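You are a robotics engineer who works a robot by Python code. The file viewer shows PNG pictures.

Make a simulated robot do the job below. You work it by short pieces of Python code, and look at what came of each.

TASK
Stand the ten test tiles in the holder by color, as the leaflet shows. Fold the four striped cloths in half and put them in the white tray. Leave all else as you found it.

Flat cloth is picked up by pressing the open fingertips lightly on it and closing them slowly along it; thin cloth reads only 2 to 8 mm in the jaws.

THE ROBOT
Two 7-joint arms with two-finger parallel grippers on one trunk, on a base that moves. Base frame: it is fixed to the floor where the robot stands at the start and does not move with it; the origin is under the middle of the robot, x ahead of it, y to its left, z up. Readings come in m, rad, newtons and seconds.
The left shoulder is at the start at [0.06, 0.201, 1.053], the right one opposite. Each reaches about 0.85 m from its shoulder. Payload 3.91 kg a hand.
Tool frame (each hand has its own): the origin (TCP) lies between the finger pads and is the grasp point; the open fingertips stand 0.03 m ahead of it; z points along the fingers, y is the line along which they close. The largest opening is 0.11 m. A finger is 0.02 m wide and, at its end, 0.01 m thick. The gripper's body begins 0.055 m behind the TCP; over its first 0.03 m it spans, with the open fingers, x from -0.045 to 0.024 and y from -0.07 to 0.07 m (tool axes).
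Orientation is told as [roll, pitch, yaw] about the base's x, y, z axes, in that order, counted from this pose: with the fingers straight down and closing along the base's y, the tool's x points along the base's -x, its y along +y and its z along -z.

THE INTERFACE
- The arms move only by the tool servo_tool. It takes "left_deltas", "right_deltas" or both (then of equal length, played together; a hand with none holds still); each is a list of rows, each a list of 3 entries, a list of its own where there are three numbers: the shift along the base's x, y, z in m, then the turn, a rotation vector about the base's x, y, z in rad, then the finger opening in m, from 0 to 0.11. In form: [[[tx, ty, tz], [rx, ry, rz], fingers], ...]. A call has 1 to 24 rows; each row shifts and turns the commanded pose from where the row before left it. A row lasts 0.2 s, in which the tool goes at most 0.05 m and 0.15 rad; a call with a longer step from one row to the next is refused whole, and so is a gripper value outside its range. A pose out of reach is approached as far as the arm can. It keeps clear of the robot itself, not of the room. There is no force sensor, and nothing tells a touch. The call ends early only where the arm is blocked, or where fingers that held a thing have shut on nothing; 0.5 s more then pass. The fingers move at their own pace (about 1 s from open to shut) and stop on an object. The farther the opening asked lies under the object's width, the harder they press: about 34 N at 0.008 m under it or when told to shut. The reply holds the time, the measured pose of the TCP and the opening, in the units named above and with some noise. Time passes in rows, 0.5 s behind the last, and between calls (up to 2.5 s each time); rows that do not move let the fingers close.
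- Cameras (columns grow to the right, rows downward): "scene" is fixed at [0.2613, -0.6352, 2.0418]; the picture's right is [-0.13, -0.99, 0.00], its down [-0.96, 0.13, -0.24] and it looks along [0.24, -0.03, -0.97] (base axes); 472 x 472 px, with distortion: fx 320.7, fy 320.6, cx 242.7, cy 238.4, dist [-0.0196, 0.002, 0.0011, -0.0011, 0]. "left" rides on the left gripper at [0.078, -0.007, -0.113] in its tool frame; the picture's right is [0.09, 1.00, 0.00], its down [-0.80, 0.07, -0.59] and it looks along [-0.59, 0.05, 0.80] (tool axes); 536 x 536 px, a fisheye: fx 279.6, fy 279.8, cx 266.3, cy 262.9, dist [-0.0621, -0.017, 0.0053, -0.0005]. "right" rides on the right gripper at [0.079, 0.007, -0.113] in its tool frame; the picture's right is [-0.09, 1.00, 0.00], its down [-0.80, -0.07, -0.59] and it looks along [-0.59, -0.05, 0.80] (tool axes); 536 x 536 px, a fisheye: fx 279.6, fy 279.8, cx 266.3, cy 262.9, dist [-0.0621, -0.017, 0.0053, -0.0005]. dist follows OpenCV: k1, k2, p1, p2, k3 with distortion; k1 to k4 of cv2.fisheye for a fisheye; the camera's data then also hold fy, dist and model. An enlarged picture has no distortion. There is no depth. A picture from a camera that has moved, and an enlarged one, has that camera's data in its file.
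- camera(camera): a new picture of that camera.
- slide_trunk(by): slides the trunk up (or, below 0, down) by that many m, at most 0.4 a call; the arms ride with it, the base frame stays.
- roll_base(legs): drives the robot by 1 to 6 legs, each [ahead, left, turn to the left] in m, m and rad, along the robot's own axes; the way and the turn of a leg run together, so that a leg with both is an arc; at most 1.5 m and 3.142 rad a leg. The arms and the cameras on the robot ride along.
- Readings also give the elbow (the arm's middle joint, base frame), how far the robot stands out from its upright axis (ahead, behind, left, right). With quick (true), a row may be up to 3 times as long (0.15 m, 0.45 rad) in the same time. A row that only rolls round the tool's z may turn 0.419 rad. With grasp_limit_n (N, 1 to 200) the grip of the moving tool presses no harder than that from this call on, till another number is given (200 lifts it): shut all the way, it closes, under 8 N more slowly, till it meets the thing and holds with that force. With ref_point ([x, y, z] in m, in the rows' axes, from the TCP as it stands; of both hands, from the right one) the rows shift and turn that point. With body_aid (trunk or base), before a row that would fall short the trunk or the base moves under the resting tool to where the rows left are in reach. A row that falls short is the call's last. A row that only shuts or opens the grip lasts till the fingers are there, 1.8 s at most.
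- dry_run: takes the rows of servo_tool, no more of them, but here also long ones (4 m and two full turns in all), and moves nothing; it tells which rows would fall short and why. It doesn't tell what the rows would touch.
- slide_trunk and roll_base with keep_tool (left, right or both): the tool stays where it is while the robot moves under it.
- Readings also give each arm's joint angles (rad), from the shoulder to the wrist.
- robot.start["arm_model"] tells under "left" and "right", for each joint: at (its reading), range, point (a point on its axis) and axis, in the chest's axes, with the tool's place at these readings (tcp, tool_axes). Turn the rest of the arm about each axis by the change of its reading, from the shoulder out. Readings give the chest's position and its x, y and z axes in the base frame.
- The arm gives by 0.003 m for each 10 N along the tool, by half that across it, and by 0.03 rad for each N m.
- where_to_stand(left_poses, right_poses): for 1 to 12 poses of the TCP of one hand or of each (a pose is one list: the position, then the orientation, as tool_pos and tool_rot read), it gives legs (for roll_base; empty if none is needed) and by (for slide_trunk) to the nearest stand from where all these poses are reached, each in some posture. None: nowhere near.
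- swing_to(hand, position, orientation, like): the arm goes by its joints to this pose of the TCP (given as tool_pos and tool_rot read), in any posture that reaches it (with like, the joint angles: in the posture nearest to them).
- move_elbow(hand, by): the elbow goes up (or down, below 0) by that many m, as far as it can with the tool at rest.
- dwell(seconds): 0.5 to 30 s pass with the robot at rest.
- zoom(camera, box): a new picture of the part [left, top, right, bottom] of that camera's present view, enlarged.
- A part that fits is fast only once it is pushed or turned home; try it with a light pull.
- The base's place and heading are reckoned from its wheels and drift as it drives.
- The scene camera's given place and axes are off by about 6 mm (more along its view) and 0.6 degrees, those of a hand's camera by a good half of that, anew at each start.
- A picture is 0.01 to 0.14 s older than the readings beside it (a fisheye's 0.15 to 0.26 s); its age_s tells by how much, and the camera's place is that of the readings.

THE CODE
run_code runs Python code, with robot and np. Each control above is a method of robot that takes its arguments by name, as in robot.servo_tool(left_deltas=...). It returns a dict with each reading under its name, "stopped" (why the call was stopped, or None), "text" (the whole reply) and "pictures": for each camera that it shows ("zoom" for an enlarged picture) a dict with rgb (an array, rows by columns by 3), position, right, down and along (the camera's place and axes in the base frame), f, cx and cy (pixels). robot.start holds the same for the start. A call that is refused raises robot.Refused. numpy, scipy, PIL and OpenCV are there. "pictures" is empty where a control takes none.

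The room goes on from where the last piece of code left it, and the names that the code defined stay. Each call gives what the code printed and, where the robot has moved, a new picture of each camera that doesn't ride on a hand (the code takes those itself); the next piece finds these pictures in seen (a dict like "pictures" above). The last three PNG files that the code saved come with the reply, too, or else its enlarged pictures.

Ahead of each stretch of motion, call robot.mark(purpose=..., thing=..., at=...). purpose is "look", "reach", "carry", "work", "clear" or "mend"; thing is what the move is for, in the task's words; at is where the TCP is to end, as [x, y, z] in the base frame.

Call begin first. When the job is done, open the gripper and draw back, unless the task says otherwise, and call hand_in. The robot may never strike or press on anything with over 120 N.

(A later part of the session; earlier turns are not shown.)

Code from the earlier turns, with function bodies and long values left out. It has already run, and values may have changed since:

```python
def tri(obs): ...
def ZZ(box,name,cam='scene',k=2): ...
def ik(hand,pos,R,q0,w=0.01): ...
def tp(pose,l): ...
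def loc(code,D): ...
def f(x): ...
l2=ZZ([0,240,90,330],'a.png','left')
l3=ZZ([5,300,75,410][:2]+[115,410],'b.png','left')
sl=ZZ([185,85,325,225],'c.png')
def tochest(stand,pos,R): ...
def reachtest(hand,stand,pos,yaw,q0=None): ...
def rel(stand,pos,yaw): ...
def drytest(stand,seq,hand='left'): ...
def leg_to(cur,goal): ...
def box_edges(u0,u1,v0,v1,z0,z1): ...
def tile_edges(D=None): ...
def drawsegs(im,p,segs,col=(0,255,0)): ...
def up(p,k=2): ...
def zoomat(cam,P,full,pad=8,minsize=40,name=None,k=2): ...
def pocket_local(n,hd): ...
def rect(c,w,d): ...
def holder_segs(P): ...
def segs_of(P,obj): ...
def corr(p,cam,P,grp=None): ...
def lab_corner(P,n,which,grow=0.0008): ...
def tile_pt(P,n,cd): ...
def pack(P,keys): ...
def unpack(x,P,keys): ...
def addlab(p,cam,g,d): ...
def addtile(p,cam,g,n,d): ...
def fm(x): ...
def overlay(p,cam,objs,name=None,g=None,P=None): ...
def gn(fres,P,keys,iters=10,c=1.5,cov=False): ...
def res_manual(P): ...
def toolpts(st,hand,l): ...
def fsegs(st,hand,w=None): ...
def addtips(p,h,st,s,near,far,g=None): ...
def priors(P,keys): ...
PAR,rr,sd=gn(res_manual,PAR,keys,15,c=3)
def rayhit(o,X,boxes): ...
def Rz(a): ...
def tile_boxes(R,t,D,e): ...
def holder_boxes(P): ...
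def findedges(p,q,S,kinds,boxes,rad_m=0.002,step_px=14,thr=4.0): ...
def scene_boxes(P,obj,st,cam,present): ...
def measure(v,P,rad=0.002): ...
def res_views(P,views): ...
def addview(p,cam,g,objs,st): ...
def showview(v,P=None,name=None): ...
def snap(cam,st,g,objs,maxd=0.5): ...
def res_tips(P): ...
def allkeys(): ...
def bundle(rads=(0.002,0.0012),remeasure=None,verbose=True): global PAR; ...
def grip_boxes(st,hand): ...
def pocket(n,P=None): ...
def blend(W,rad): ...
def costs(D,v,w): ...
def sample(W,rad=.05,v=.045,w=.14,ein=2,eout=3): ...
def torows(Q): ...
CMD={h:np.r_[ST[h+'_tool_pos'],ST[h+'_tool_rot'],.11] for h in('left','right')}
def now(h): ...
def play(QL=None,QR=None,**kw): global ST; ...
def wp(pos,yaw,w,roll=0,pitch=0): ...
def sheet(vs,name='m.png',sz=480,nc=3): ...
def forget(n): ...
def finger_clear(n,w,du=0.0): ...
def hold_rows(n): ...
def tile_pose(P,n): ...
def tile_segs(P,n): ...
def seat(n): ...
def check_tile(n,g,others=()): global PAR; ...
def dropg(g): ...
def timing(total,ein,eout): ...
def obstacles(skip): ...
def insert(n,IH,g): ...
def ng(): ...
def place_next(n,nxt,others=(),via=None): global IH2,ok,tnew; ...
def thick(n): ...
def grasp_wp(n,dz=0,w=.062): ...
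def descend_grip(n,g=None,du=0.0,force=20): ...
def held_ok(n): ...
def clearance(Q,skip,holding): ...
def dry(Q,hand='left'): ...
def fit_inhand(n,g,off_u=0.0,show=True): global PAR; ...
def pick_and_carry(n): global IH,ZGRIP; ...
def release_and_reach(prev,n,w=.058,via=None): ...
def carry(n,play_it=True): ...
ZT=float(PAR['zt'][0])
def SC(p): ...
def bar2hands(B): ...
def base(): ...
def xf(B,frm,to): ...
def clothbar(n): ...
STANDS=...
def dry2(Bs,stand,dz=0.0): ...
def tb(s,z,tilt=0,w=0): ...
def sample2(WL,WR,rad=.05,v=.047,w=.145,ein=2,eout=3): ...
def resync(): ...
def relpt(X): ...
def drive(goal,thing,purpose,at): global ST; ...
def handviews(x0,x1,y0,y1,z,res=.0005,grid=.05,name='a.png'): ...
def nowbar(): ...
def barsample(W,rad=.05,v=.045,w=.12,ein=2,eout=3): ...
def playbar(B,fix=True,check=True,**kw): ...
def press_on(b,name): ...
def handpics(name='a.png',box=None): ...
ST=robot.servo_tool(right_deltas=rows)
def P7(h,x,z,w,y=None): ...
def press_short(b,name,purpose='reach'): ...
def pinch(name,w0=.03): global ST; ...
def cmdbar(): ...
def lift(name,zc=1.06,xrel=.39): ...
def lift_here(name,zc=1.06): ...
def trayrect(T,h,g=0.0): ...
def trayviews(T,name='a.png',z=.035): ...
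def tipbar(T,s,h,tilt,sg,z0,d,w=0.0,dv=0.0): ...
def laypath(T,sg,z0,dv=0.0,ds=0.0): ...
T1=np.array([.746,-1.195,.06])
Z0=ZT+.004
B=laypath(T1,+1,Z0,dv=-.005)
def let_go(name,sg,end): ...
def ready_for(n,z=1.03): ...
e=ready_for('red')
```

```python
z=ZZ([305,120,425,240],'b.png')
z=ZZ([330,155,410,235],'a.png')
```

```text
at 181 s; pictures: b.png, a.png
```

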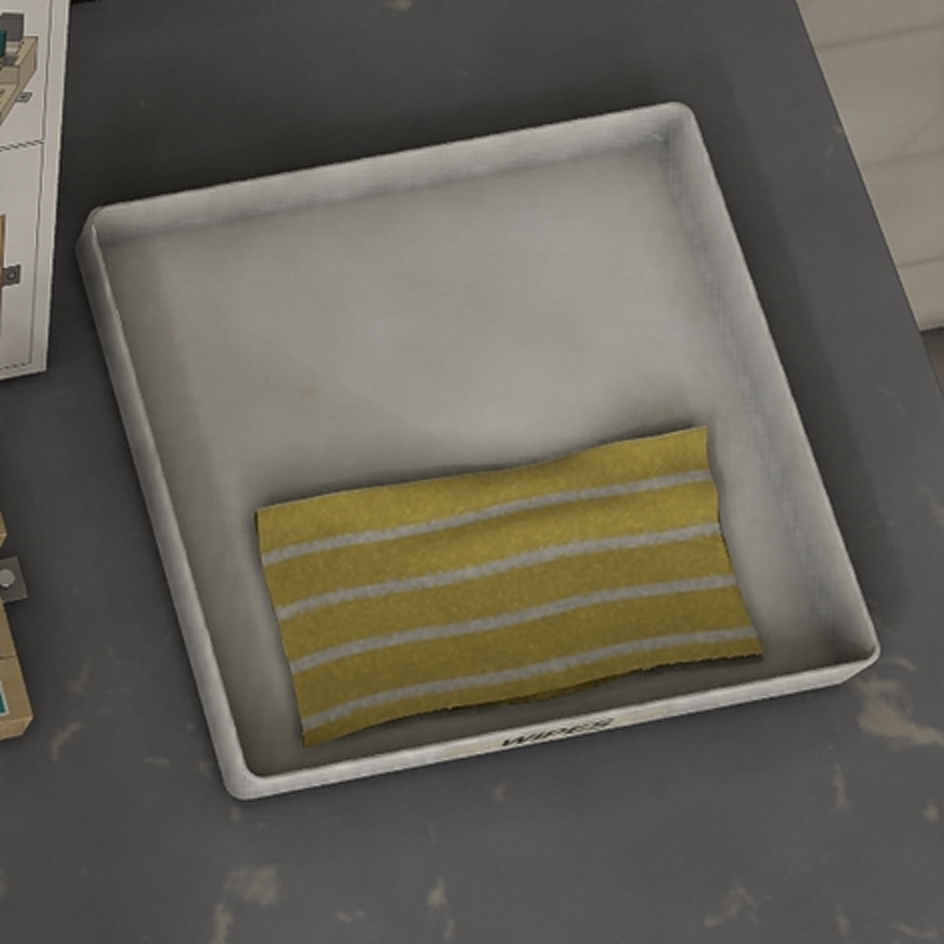

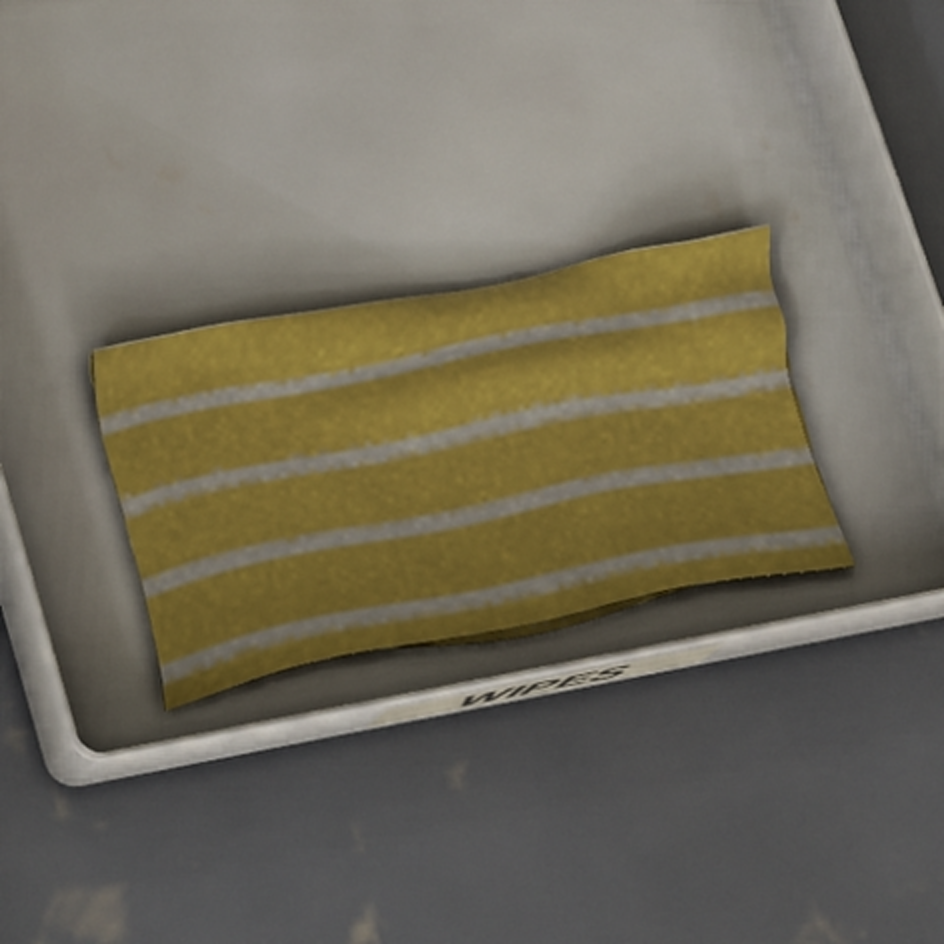

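```python
PIN=np.array([.4755,-.137,ZT+.029,.066,0,.099,.03])
press_on(PIN,'red')
handpics('b.png',[130,80,410,360])
zerr=[now(h)[2]-CMD[h][2] for h in CMD];print(zerr)
assert all(.001<e<.006 for e in zerr)
pinch('red')
handpics('a.png',[130,80,410,360])
```

```text
left 10 rows t 183.0 pos [0.4694, -0.0388, 0.8318] rot [0.005, -0.003, -1.511] w 0.029 err [ 0.4 -0.6  3.   5.  -3.  -6.2] chest z 1.1221
right 10 rows t 183.0 pos [0.4827, -0.2368, 0.8315] rot [-0.004, -0.002, 1.632] w 0.0294 err [ 0.7 -1.   2.7 -4.  -2.  -4.8] chest z 1.1221
[np.float64(0.0029813354733891906), np.float64(0.0026813354733892236)]
None 190.0 0.0003 0.0043 [0.4696, -0.0389, 0.8317] [0.4825, -0.2358, 0.8314]
at 190 s; pictures: scene, b.png, a.png
```

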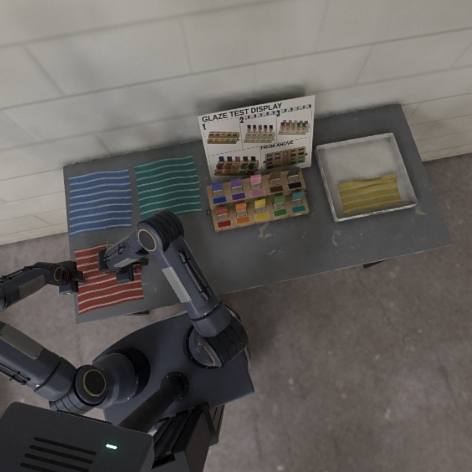

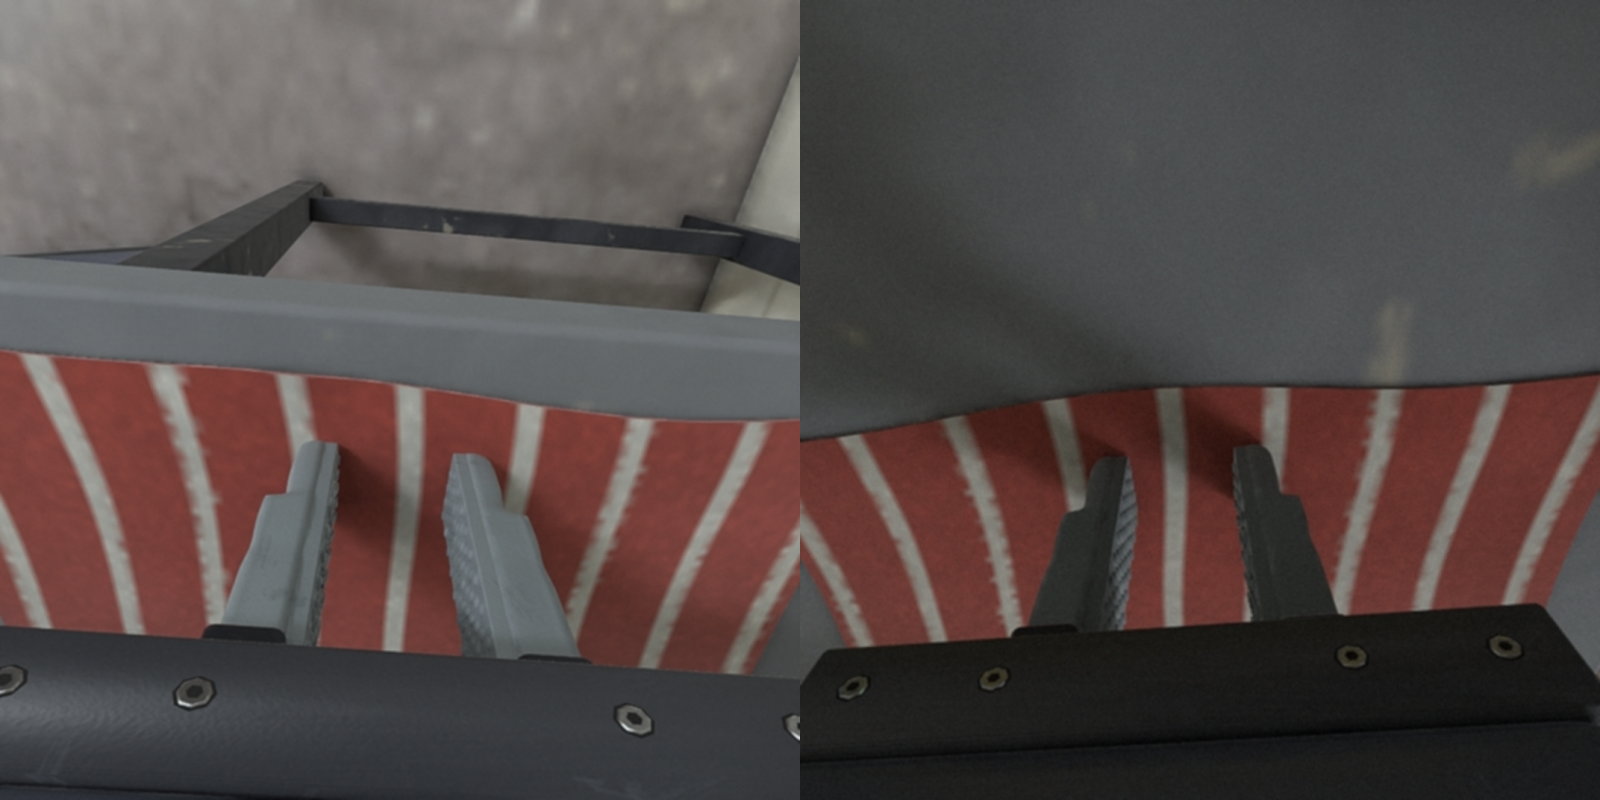

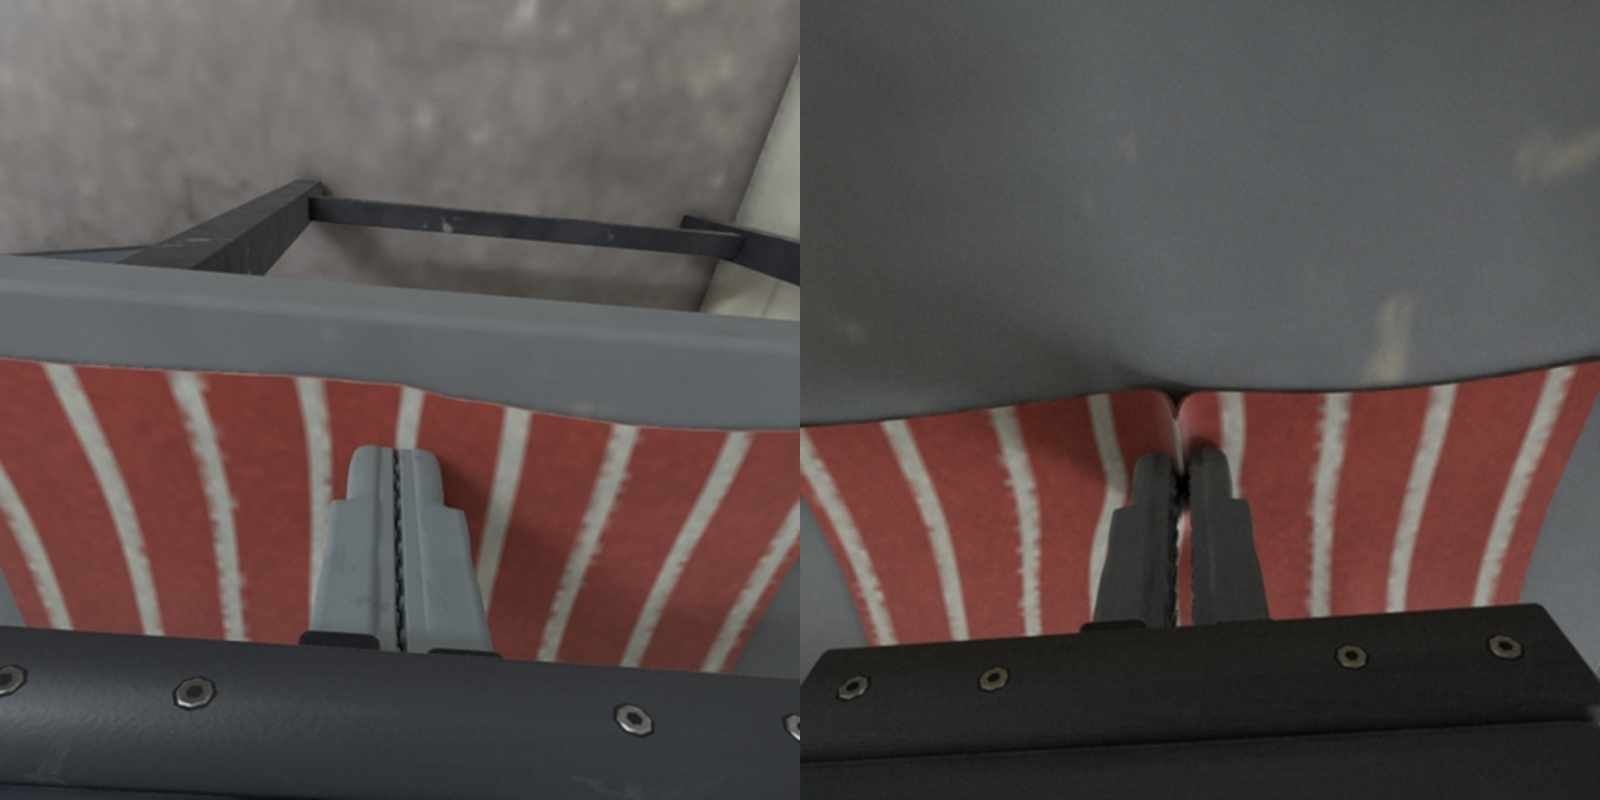

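```python
_=ZZ([65,232,150,317],'b.png')
handpics('a.png',[215,160,335,280])
HV=handviews(.30,.66,-.33,.05,ZT+.002,res=.0005,name='c.png')
```

```text
at 190 s; pictures: b.png, a.png, c.png
```

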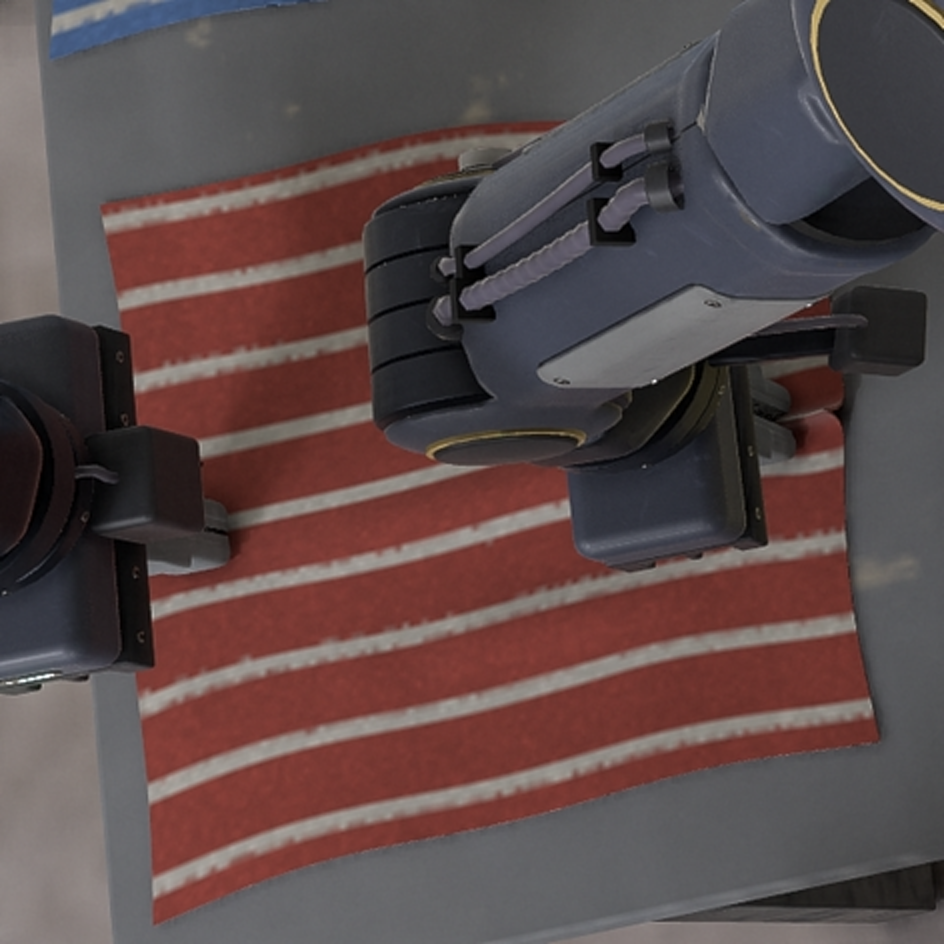

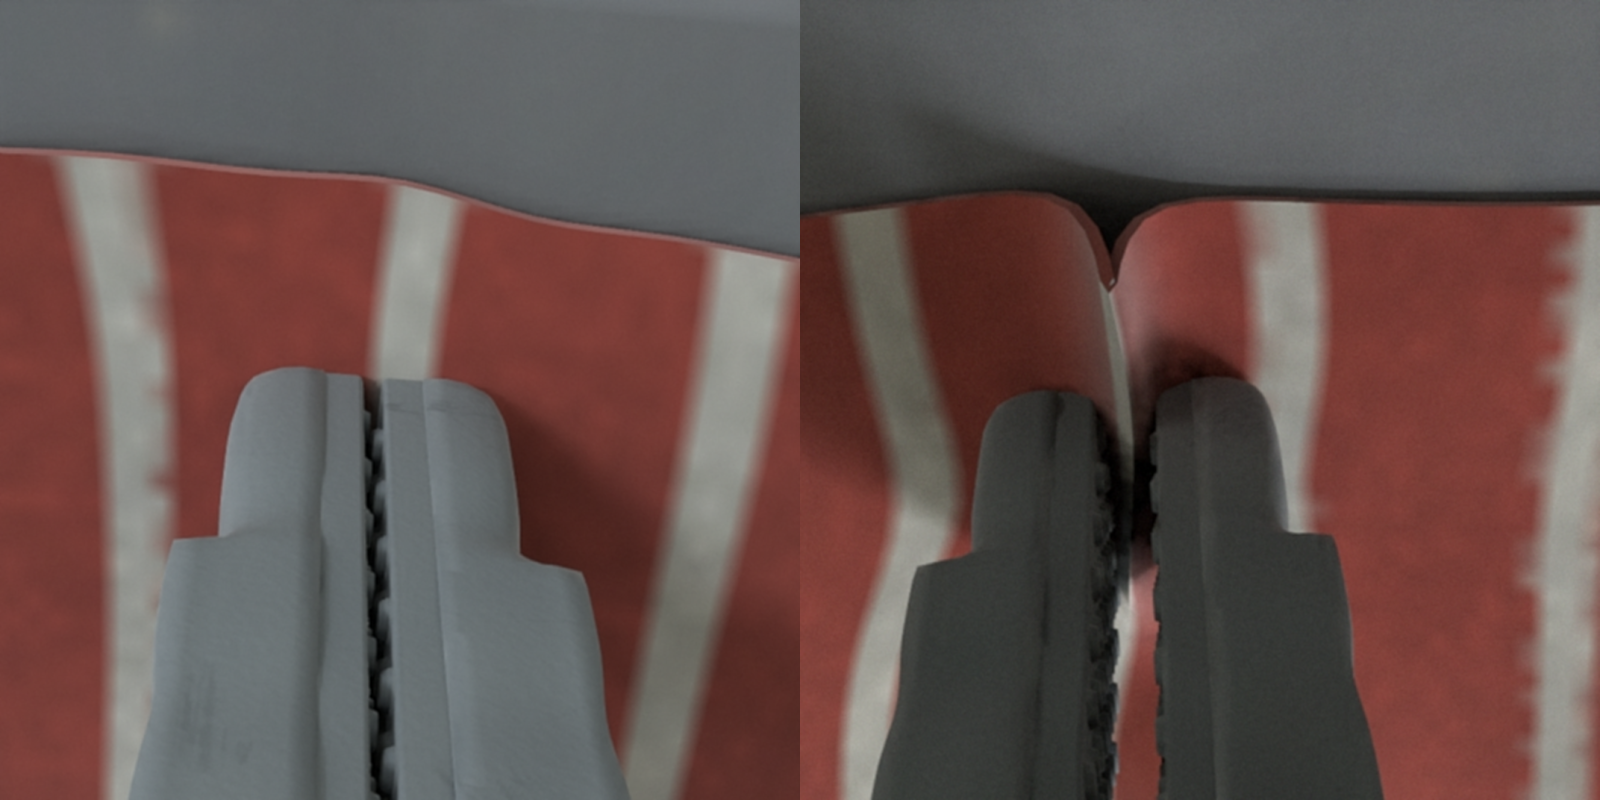

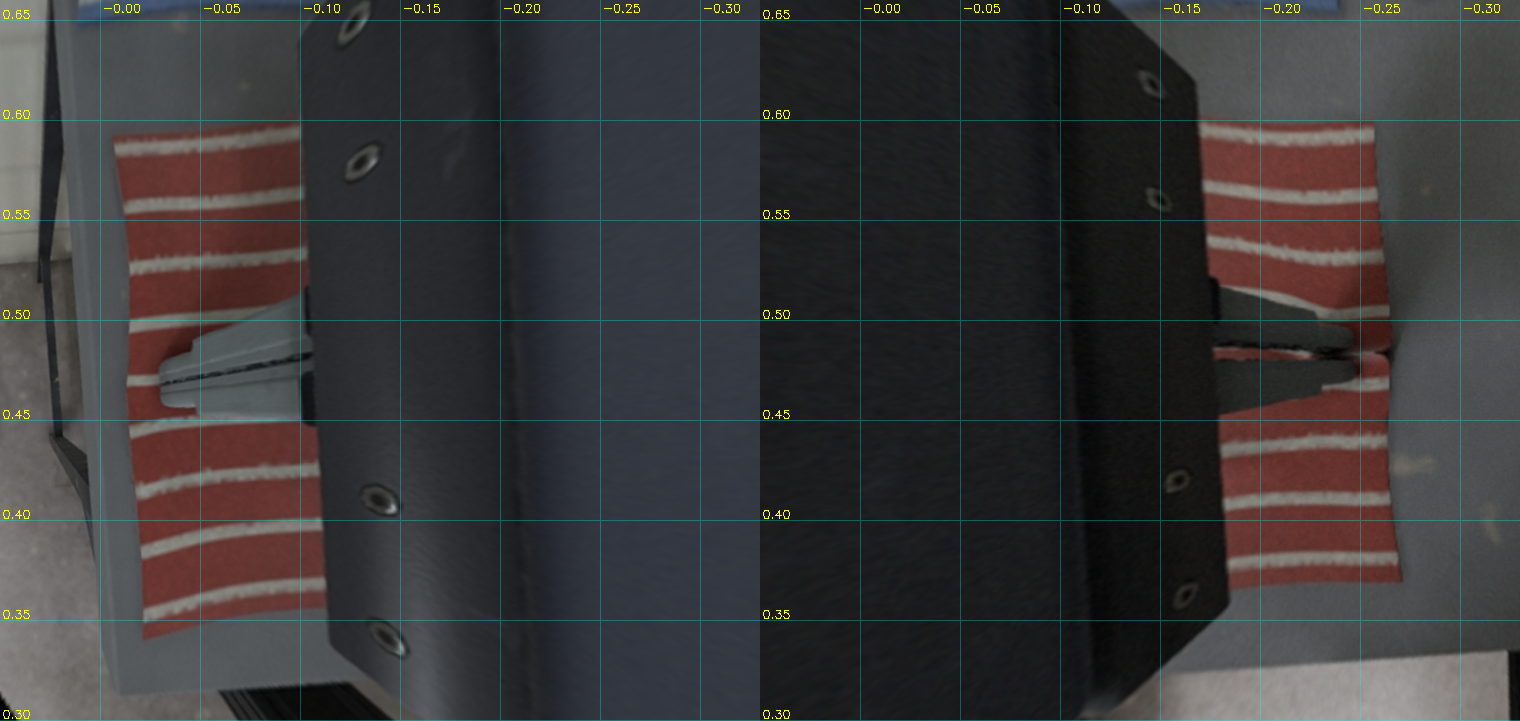

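```python
def repinch(h,dx,dy,w0,name):
    global ST
    a=CMD[h].copy();z0=ZT+.029
    def q(f,z,w): b=a.copy();b[0]+=dx*f;b[1]+=dy*f;b[2]=z0+z;b[6]=w;return b
    Q=np.array([a,q(0,.006,0),q(.3,.011,w0*.5),q(.7,.013,w0),q(1,.013,w0),q(1,.011,w0),q(1,.006,w0),q(1,.002,w0),q(1,0,w0)])
    robot.mark(purpose='mend',thing=name+' striped cloth',at=[float(x) for x in Q[-1,:3]])
    play(*( (Q,None) if h=='left' else (None,Q)))
    handpics('b.png',[215,160,335,280])
    rows=[[[0,0,-.00003],[0,0,0],float(w)] for w in np.arange(w0-.004,.0135,-.004)]+[[[0,0,0],[0,0,0],0.0]]
    ST=robot.servo_tool(**{h+'_deltas':rows});CMD[h][6]=0
    print(ST['stopped'],ST['clock'],ST['left_width'],ST['right_width'],ST['left_tool_pos'],ST['right_tool_pos'])
    handpics('a.png',[130,80,410,360])
repinch('left',.0015,-.002,.036,'red')
```

```text
left 8 rows t 191.9 pos [0.4708, -0.041, 0.8318] rot [0.003, -0.009, -1.51] w 0.036 err [ 0.3 -0.8  3.   3.  -9.  -5.2] chest z 1.122
None 195.4 0.0023 0.0043 [0.4719, -0.0411, 0.8319] [0.4825, -0.2358, 0.8314]
at 195 s; pictures: scene, b.png, a.png
```

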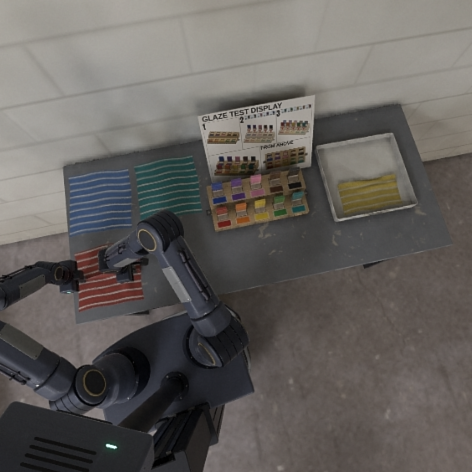

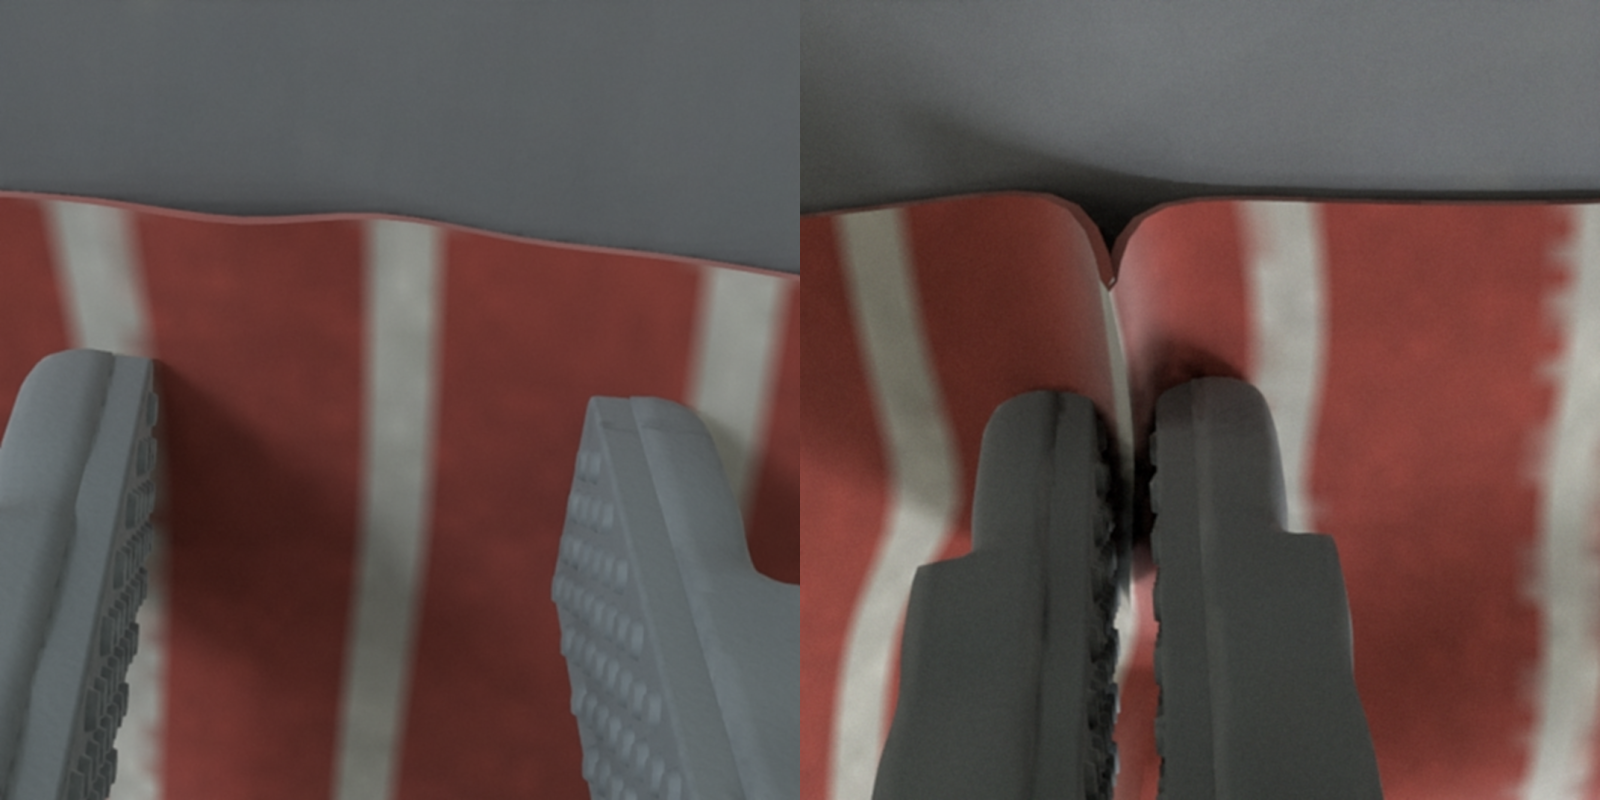

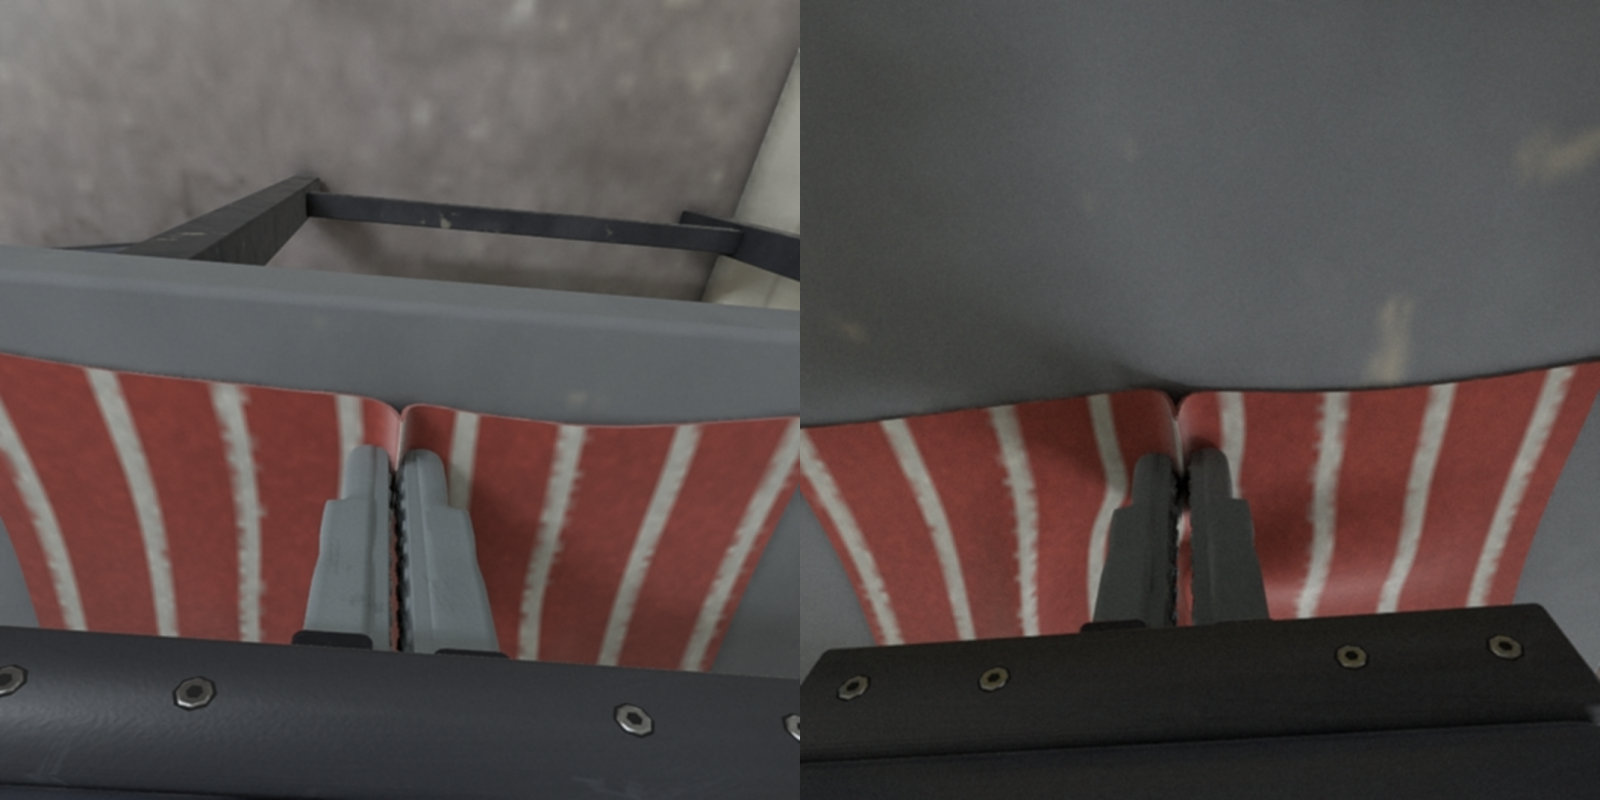

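```python
def lift(name,zc=1.06,xrel=.39,yrel=-.02):
    a=cmdbar();e=xf([xrel,yrel,zc,0.03,0,a[5],0],np.zeros(3),base())[0]
    m=a.copy();m[2]+=.17;m[:2]+=(e-a)[:2]*.08
    B=barsample([a,m,e],rad=.07,v=.03)
    robot.mark(purpose='work',thing=name+' striped cloth',at=[float(x) for x in bar2hands(e)[0][0,:3]])
    return playbar(B,fix=False)
lift('red')
handpics('a.png',[150,90,390,330])
```

```text
left 16 rows t 199.7 pos [0.4593, -0.2269, 1.0599] rot [0.002, -0.009, -1.33] w 0.0023 err [-0.1  0.3 -0.1  2.  -9.  -1.2] chest z 1.1231
right 16 rows t 199.7 pos [0.5075, -0.4186, 1.0597] rot [0.003, -0.002, 1.815] w 0.0043 err [ 1.1 -1.2 -0.3  3.  -2.   2.2] chest z 1.1231
at 200 s; pictures: scene, a.png
```

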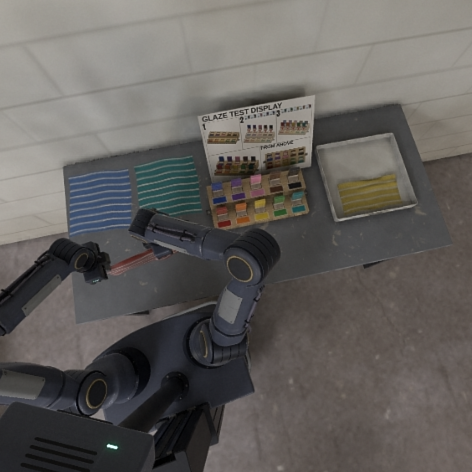

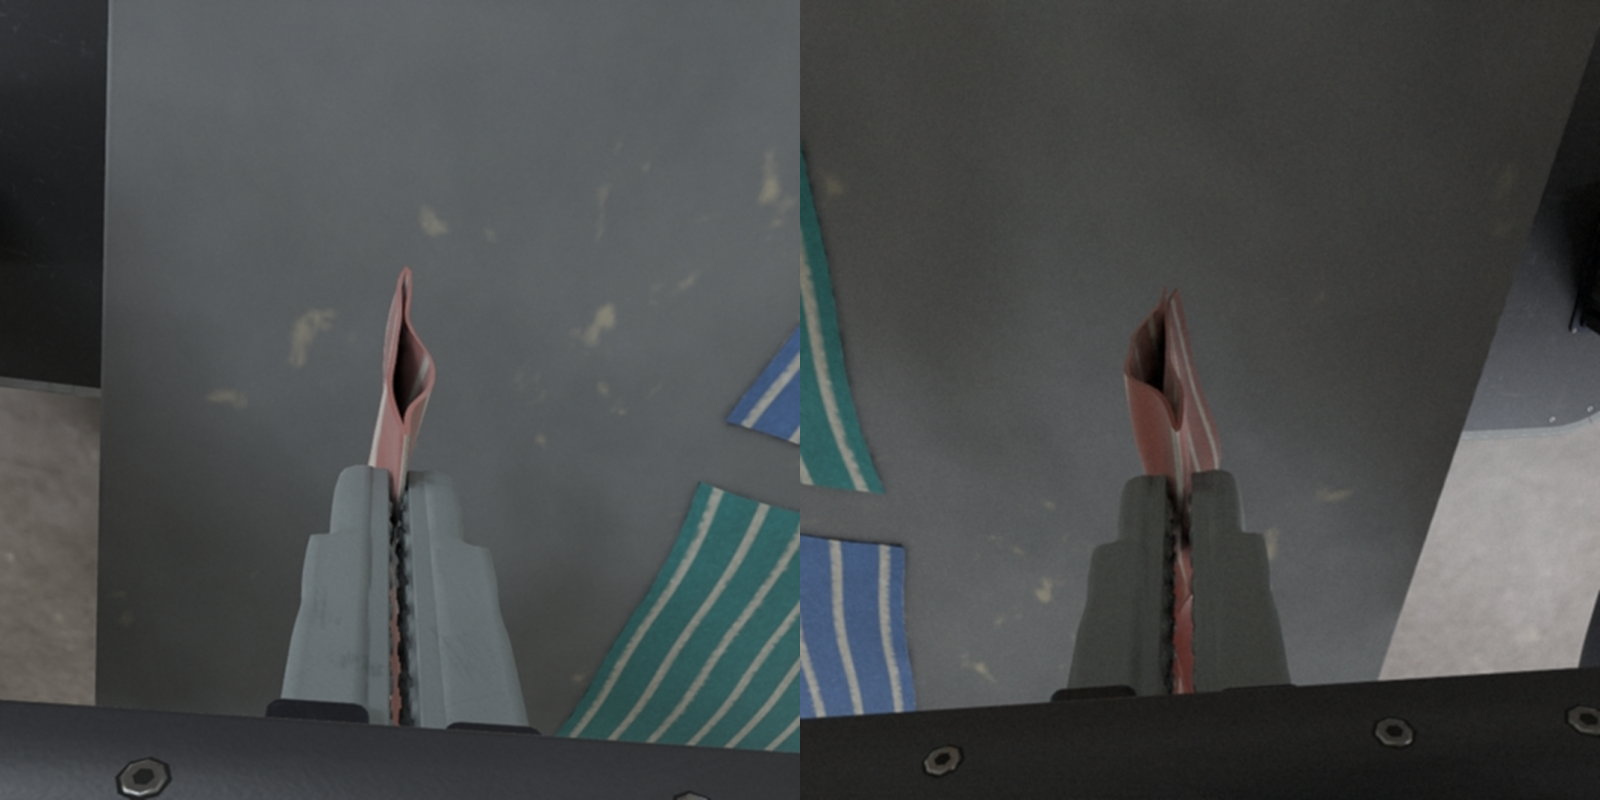

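```python
drive(STANDS['tray'],'red striped cloth','carry',[.755,-1.105,.84])
TV=trayviews(T1);print(nowbar())
```

```text
drove [ 0.092 -0.766 -0.212] -> [ 0.2686 -1.1555  0.003 ] None t 204.5 0.0023 0.0043
[ 0.6539 -1.1701  1.06    0.037   0.      0.0987  0.    ]
at 205 s; pictures: scene, a.png
```

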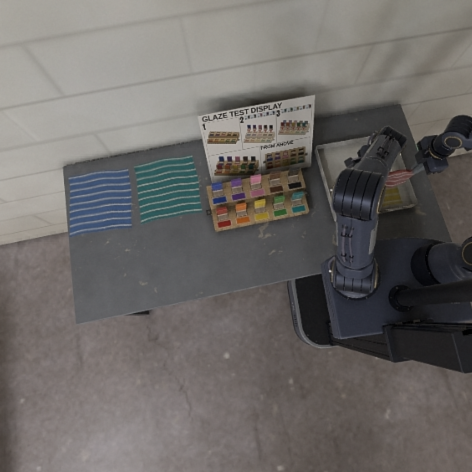

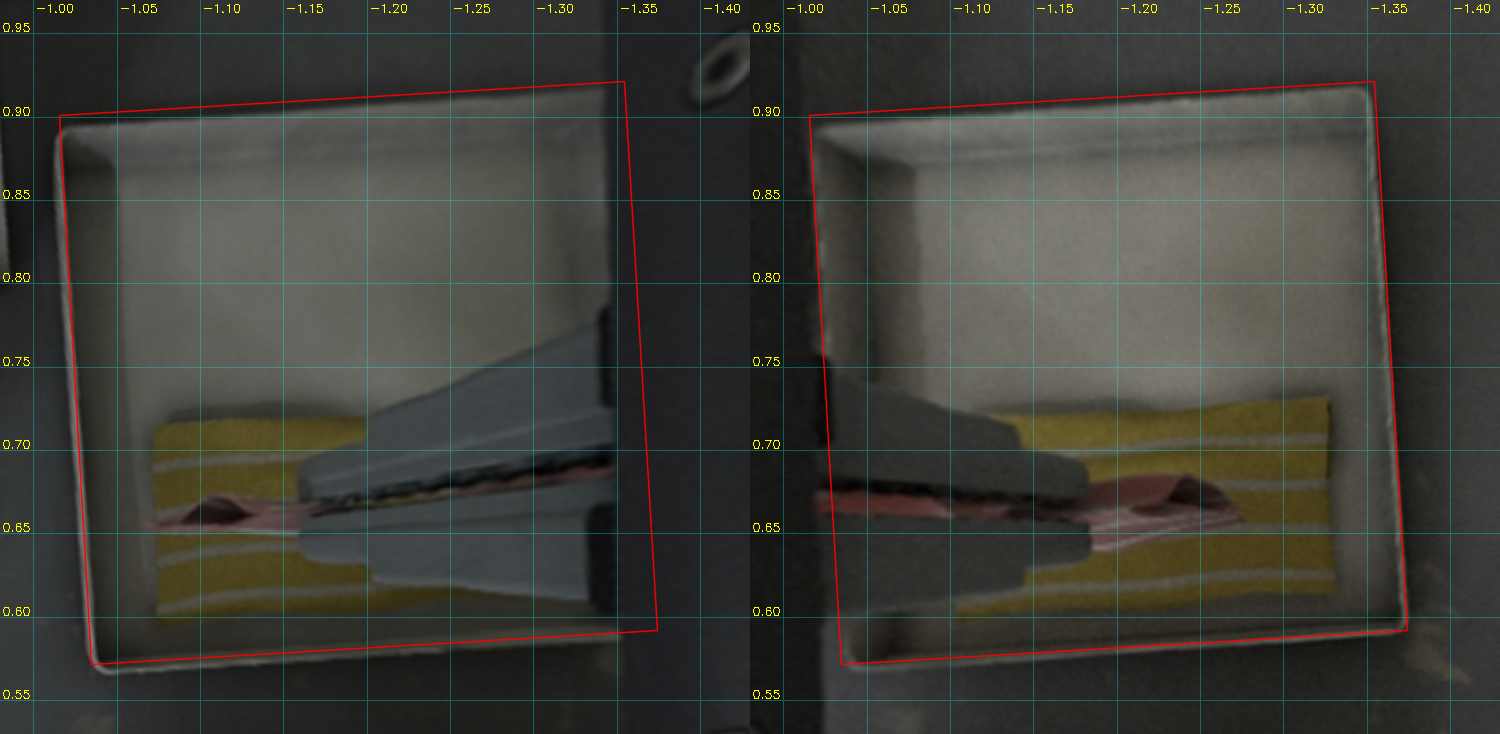

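```python
def laypath(T,sg,z0,dv=0.0,ds=0.0):
    a=cmdbar();d=a[5]
    tb=lambda s,h,t:tipbar(T,s+ds,h,t,sg,z0,d,0.0,dv)
    p1=tb(-.147,.185,0);p2=tb(-.150,.128,0)
    for v in(.03,.035,.04,.046):
        A=barsample([a,p1,p2],rad=.05,v=v,eout=2)[:-1]
        if len(A)<=11:break
    pts=[(-.149,.121,0),(-.144,.113,.03),(-.134,.106,.06),(-.122,.099,.09),(-.109,.091,.13),(-.096,.082,.17),(-.083,.072,.21),(-.071,.061,.25),(-.059,.05,.29),(-.048,.039,.33),(-.038,.028,.36),(-.030,.019,.385),(-.025,.013,.40),(-.024,.012,.40)]
    return np.vstack([A,[tb(*p) for p in pts]])
T2=np.array([.741,-1.193,.06])
B=laypath(T2,-1,Z0,dv=-.005);print(len(B));assert len(B)<=25
robot.mark(purpose='carry',thing='red striped cloth',at=[float(x) for x in bar2hands(B[-1])[0][0,:3]])
playbar(B,fix=False)
handpics('a.png',[90,50,450,410])
_=ZZ([305,120,425,240],'b.png')
```

```text
25
left 24 rows t 210.1 pos [0.7474, -1.0999, 0.8433] rot [0.405, -0.004, -1.517] w 0.0023 err [-0.3 -1.1 -0.2  5.  -4.  -6.2] chest z 1.1226
right 24 rows t 210.1 pos [0.7593, -1.2971, 0.8432] rot [-0.394, -0.002, 1.63] w 0.0043 err [-0.2 -1.4 -0.3  6.  -2.  -0.8] chest z 1.1226
at 212 s; pictures: scene, a.png, b.png
```

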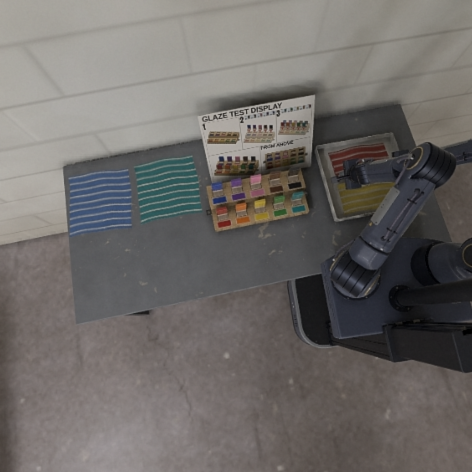

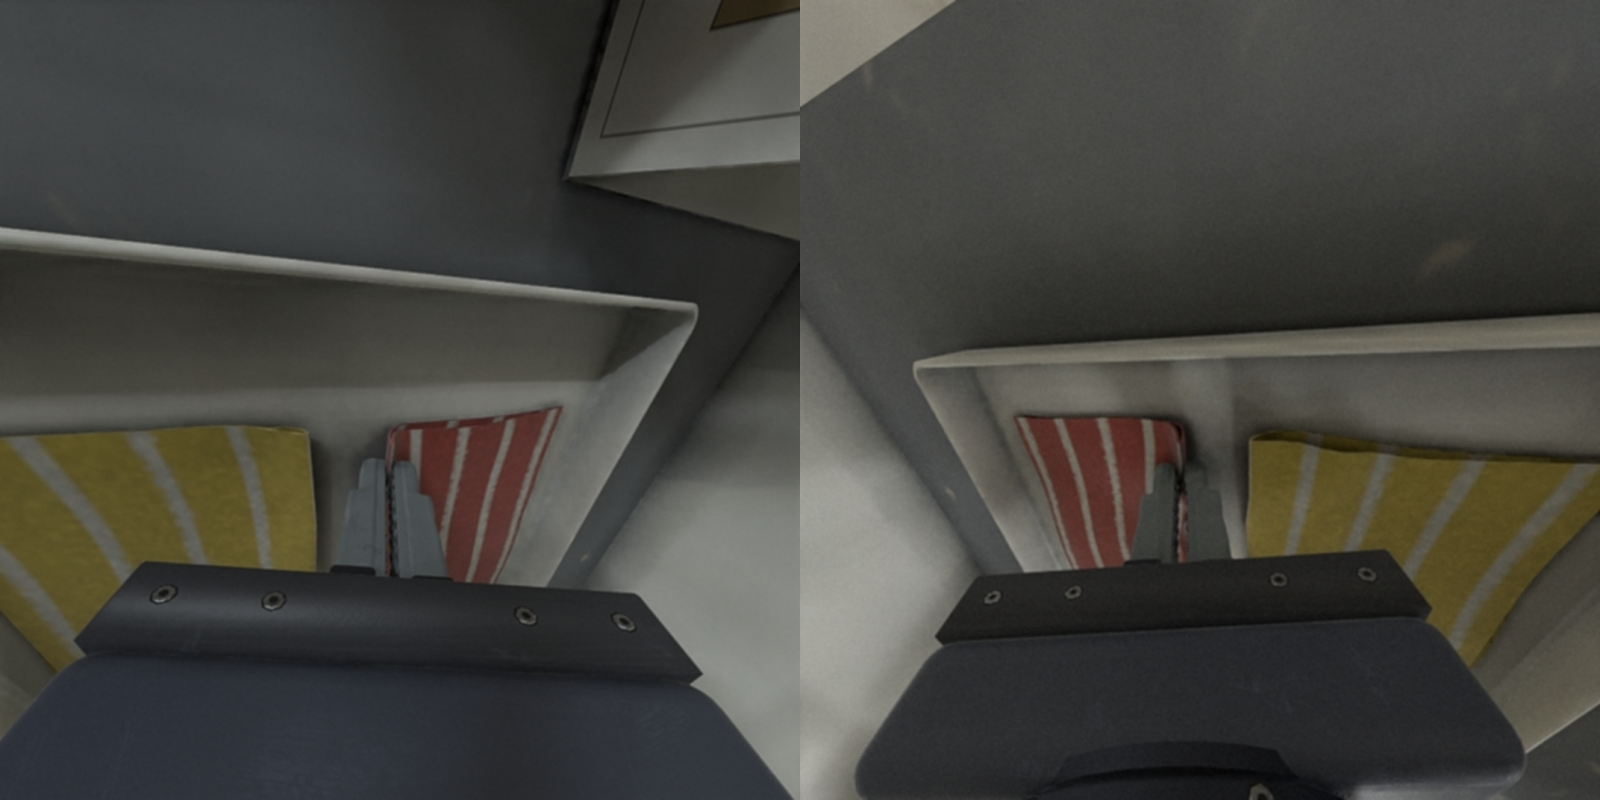

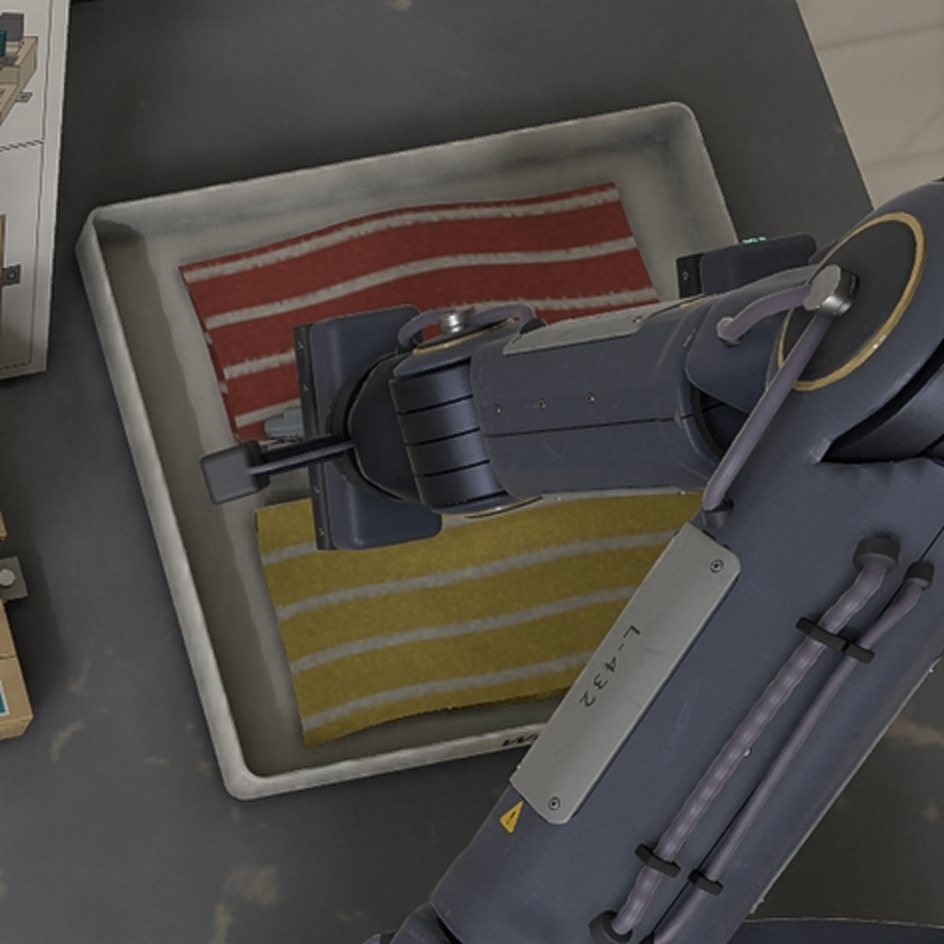

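```python
print(ST['left_elbow'],ST['left_joint angles'],ST['right_elbow'],ST['right_joint angles'])
def let_go(name,sg,end):
    a=cmdbar();u=np.array([np.cos(a[3]),np.sin(a[3]),0]);t=abs(a[4]);ax=sg*np.sin(t)*u+[0,0,np.cos(t)]
    def q(al,fw,w): b=a.copy();b[:3]+=al*ax+sg*fw*u;b[6]=w;return b
    B0=[a,q(0,0,.016),q(.004,.001,.016),q(.010,.004,.016),q(.019,.009,.016),q(.031,.013,.016)]
    m=B0[-1].copy();m[2]+=.11;m[4]*=.4;m[6]=.022;m[:2]+=(end-m)[:2]*.1
    B=np.vstack([B0[:-1],barsample([B0[-1],m,end],rad=.08,ein=1)])
    robot.mark(purpose='clear',thing=name+' striped cloth',at=[float(x) for x in bar2hands(end)[0][0,:3]])
    return playbar(B,fix=False)
e=xf([.47,.01,1.04,0,0,.098,.035],np.zeros(3),base())[0]
let_go('red',-1,e)
print(ST['left_elbow'],ST['left_joint angles'],ST['right_elbow'],ST['right_joint angles'])
handpics('b.png')
for nm,o in(('leaf mid',[(SC(sl),(160,481)),(corr(l2,'left',PAR,'g0'),(654,937))]),('leaf Y',[(SC(sl),(650,122)),(corr(l3,'left',PAR,'g0'),(73,420))])): print(nm,tri(o))
```

```text
[0.544, -1.121, 1.32] [-0.801, 1.183, -0.597, 1.892, -0.824, -0.04, -0.168] [0.6, -1.431, 1.306] [0.03, 0.944, 0.106, 1.943, -1.941, 0.419, 0.206]
left 13 rows t 216.3 pos [0.7378, -1.0475, 1.0398] rot [0.005, -0.007, -1.567] w 0.0343 err [-0.5 -1.4 -0.2  5.  -7.   0.8] chest z 1.1231
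right 13 rows t 216.3 pos [0.7383, -1.2433, 1.0396] rot [0.0, -0.002, 1.574] w 0.035 err [-0.6 -1.2 -0.4  0.  -2.   0.2] chest z 1.1231
[0.509, -0.897, 1.402] [-0.232, 0.588, 0.103, 1.674, -0.45, 1.037, -0.984] [0.535, -1.445, 1.375] [-0.014, 0.663, 0.473, 1.649, -0.672, 1.141, -0.789]
leaf mid (array([ 0.8654, -0.58  ,  0.9247]), [0.0006, 0.0006])
leaf Y (array([ 0.9621, -0.8629,  1.0599]), [0.0007, 0.0007])
at 216 s; pictures: scene, b.png
```

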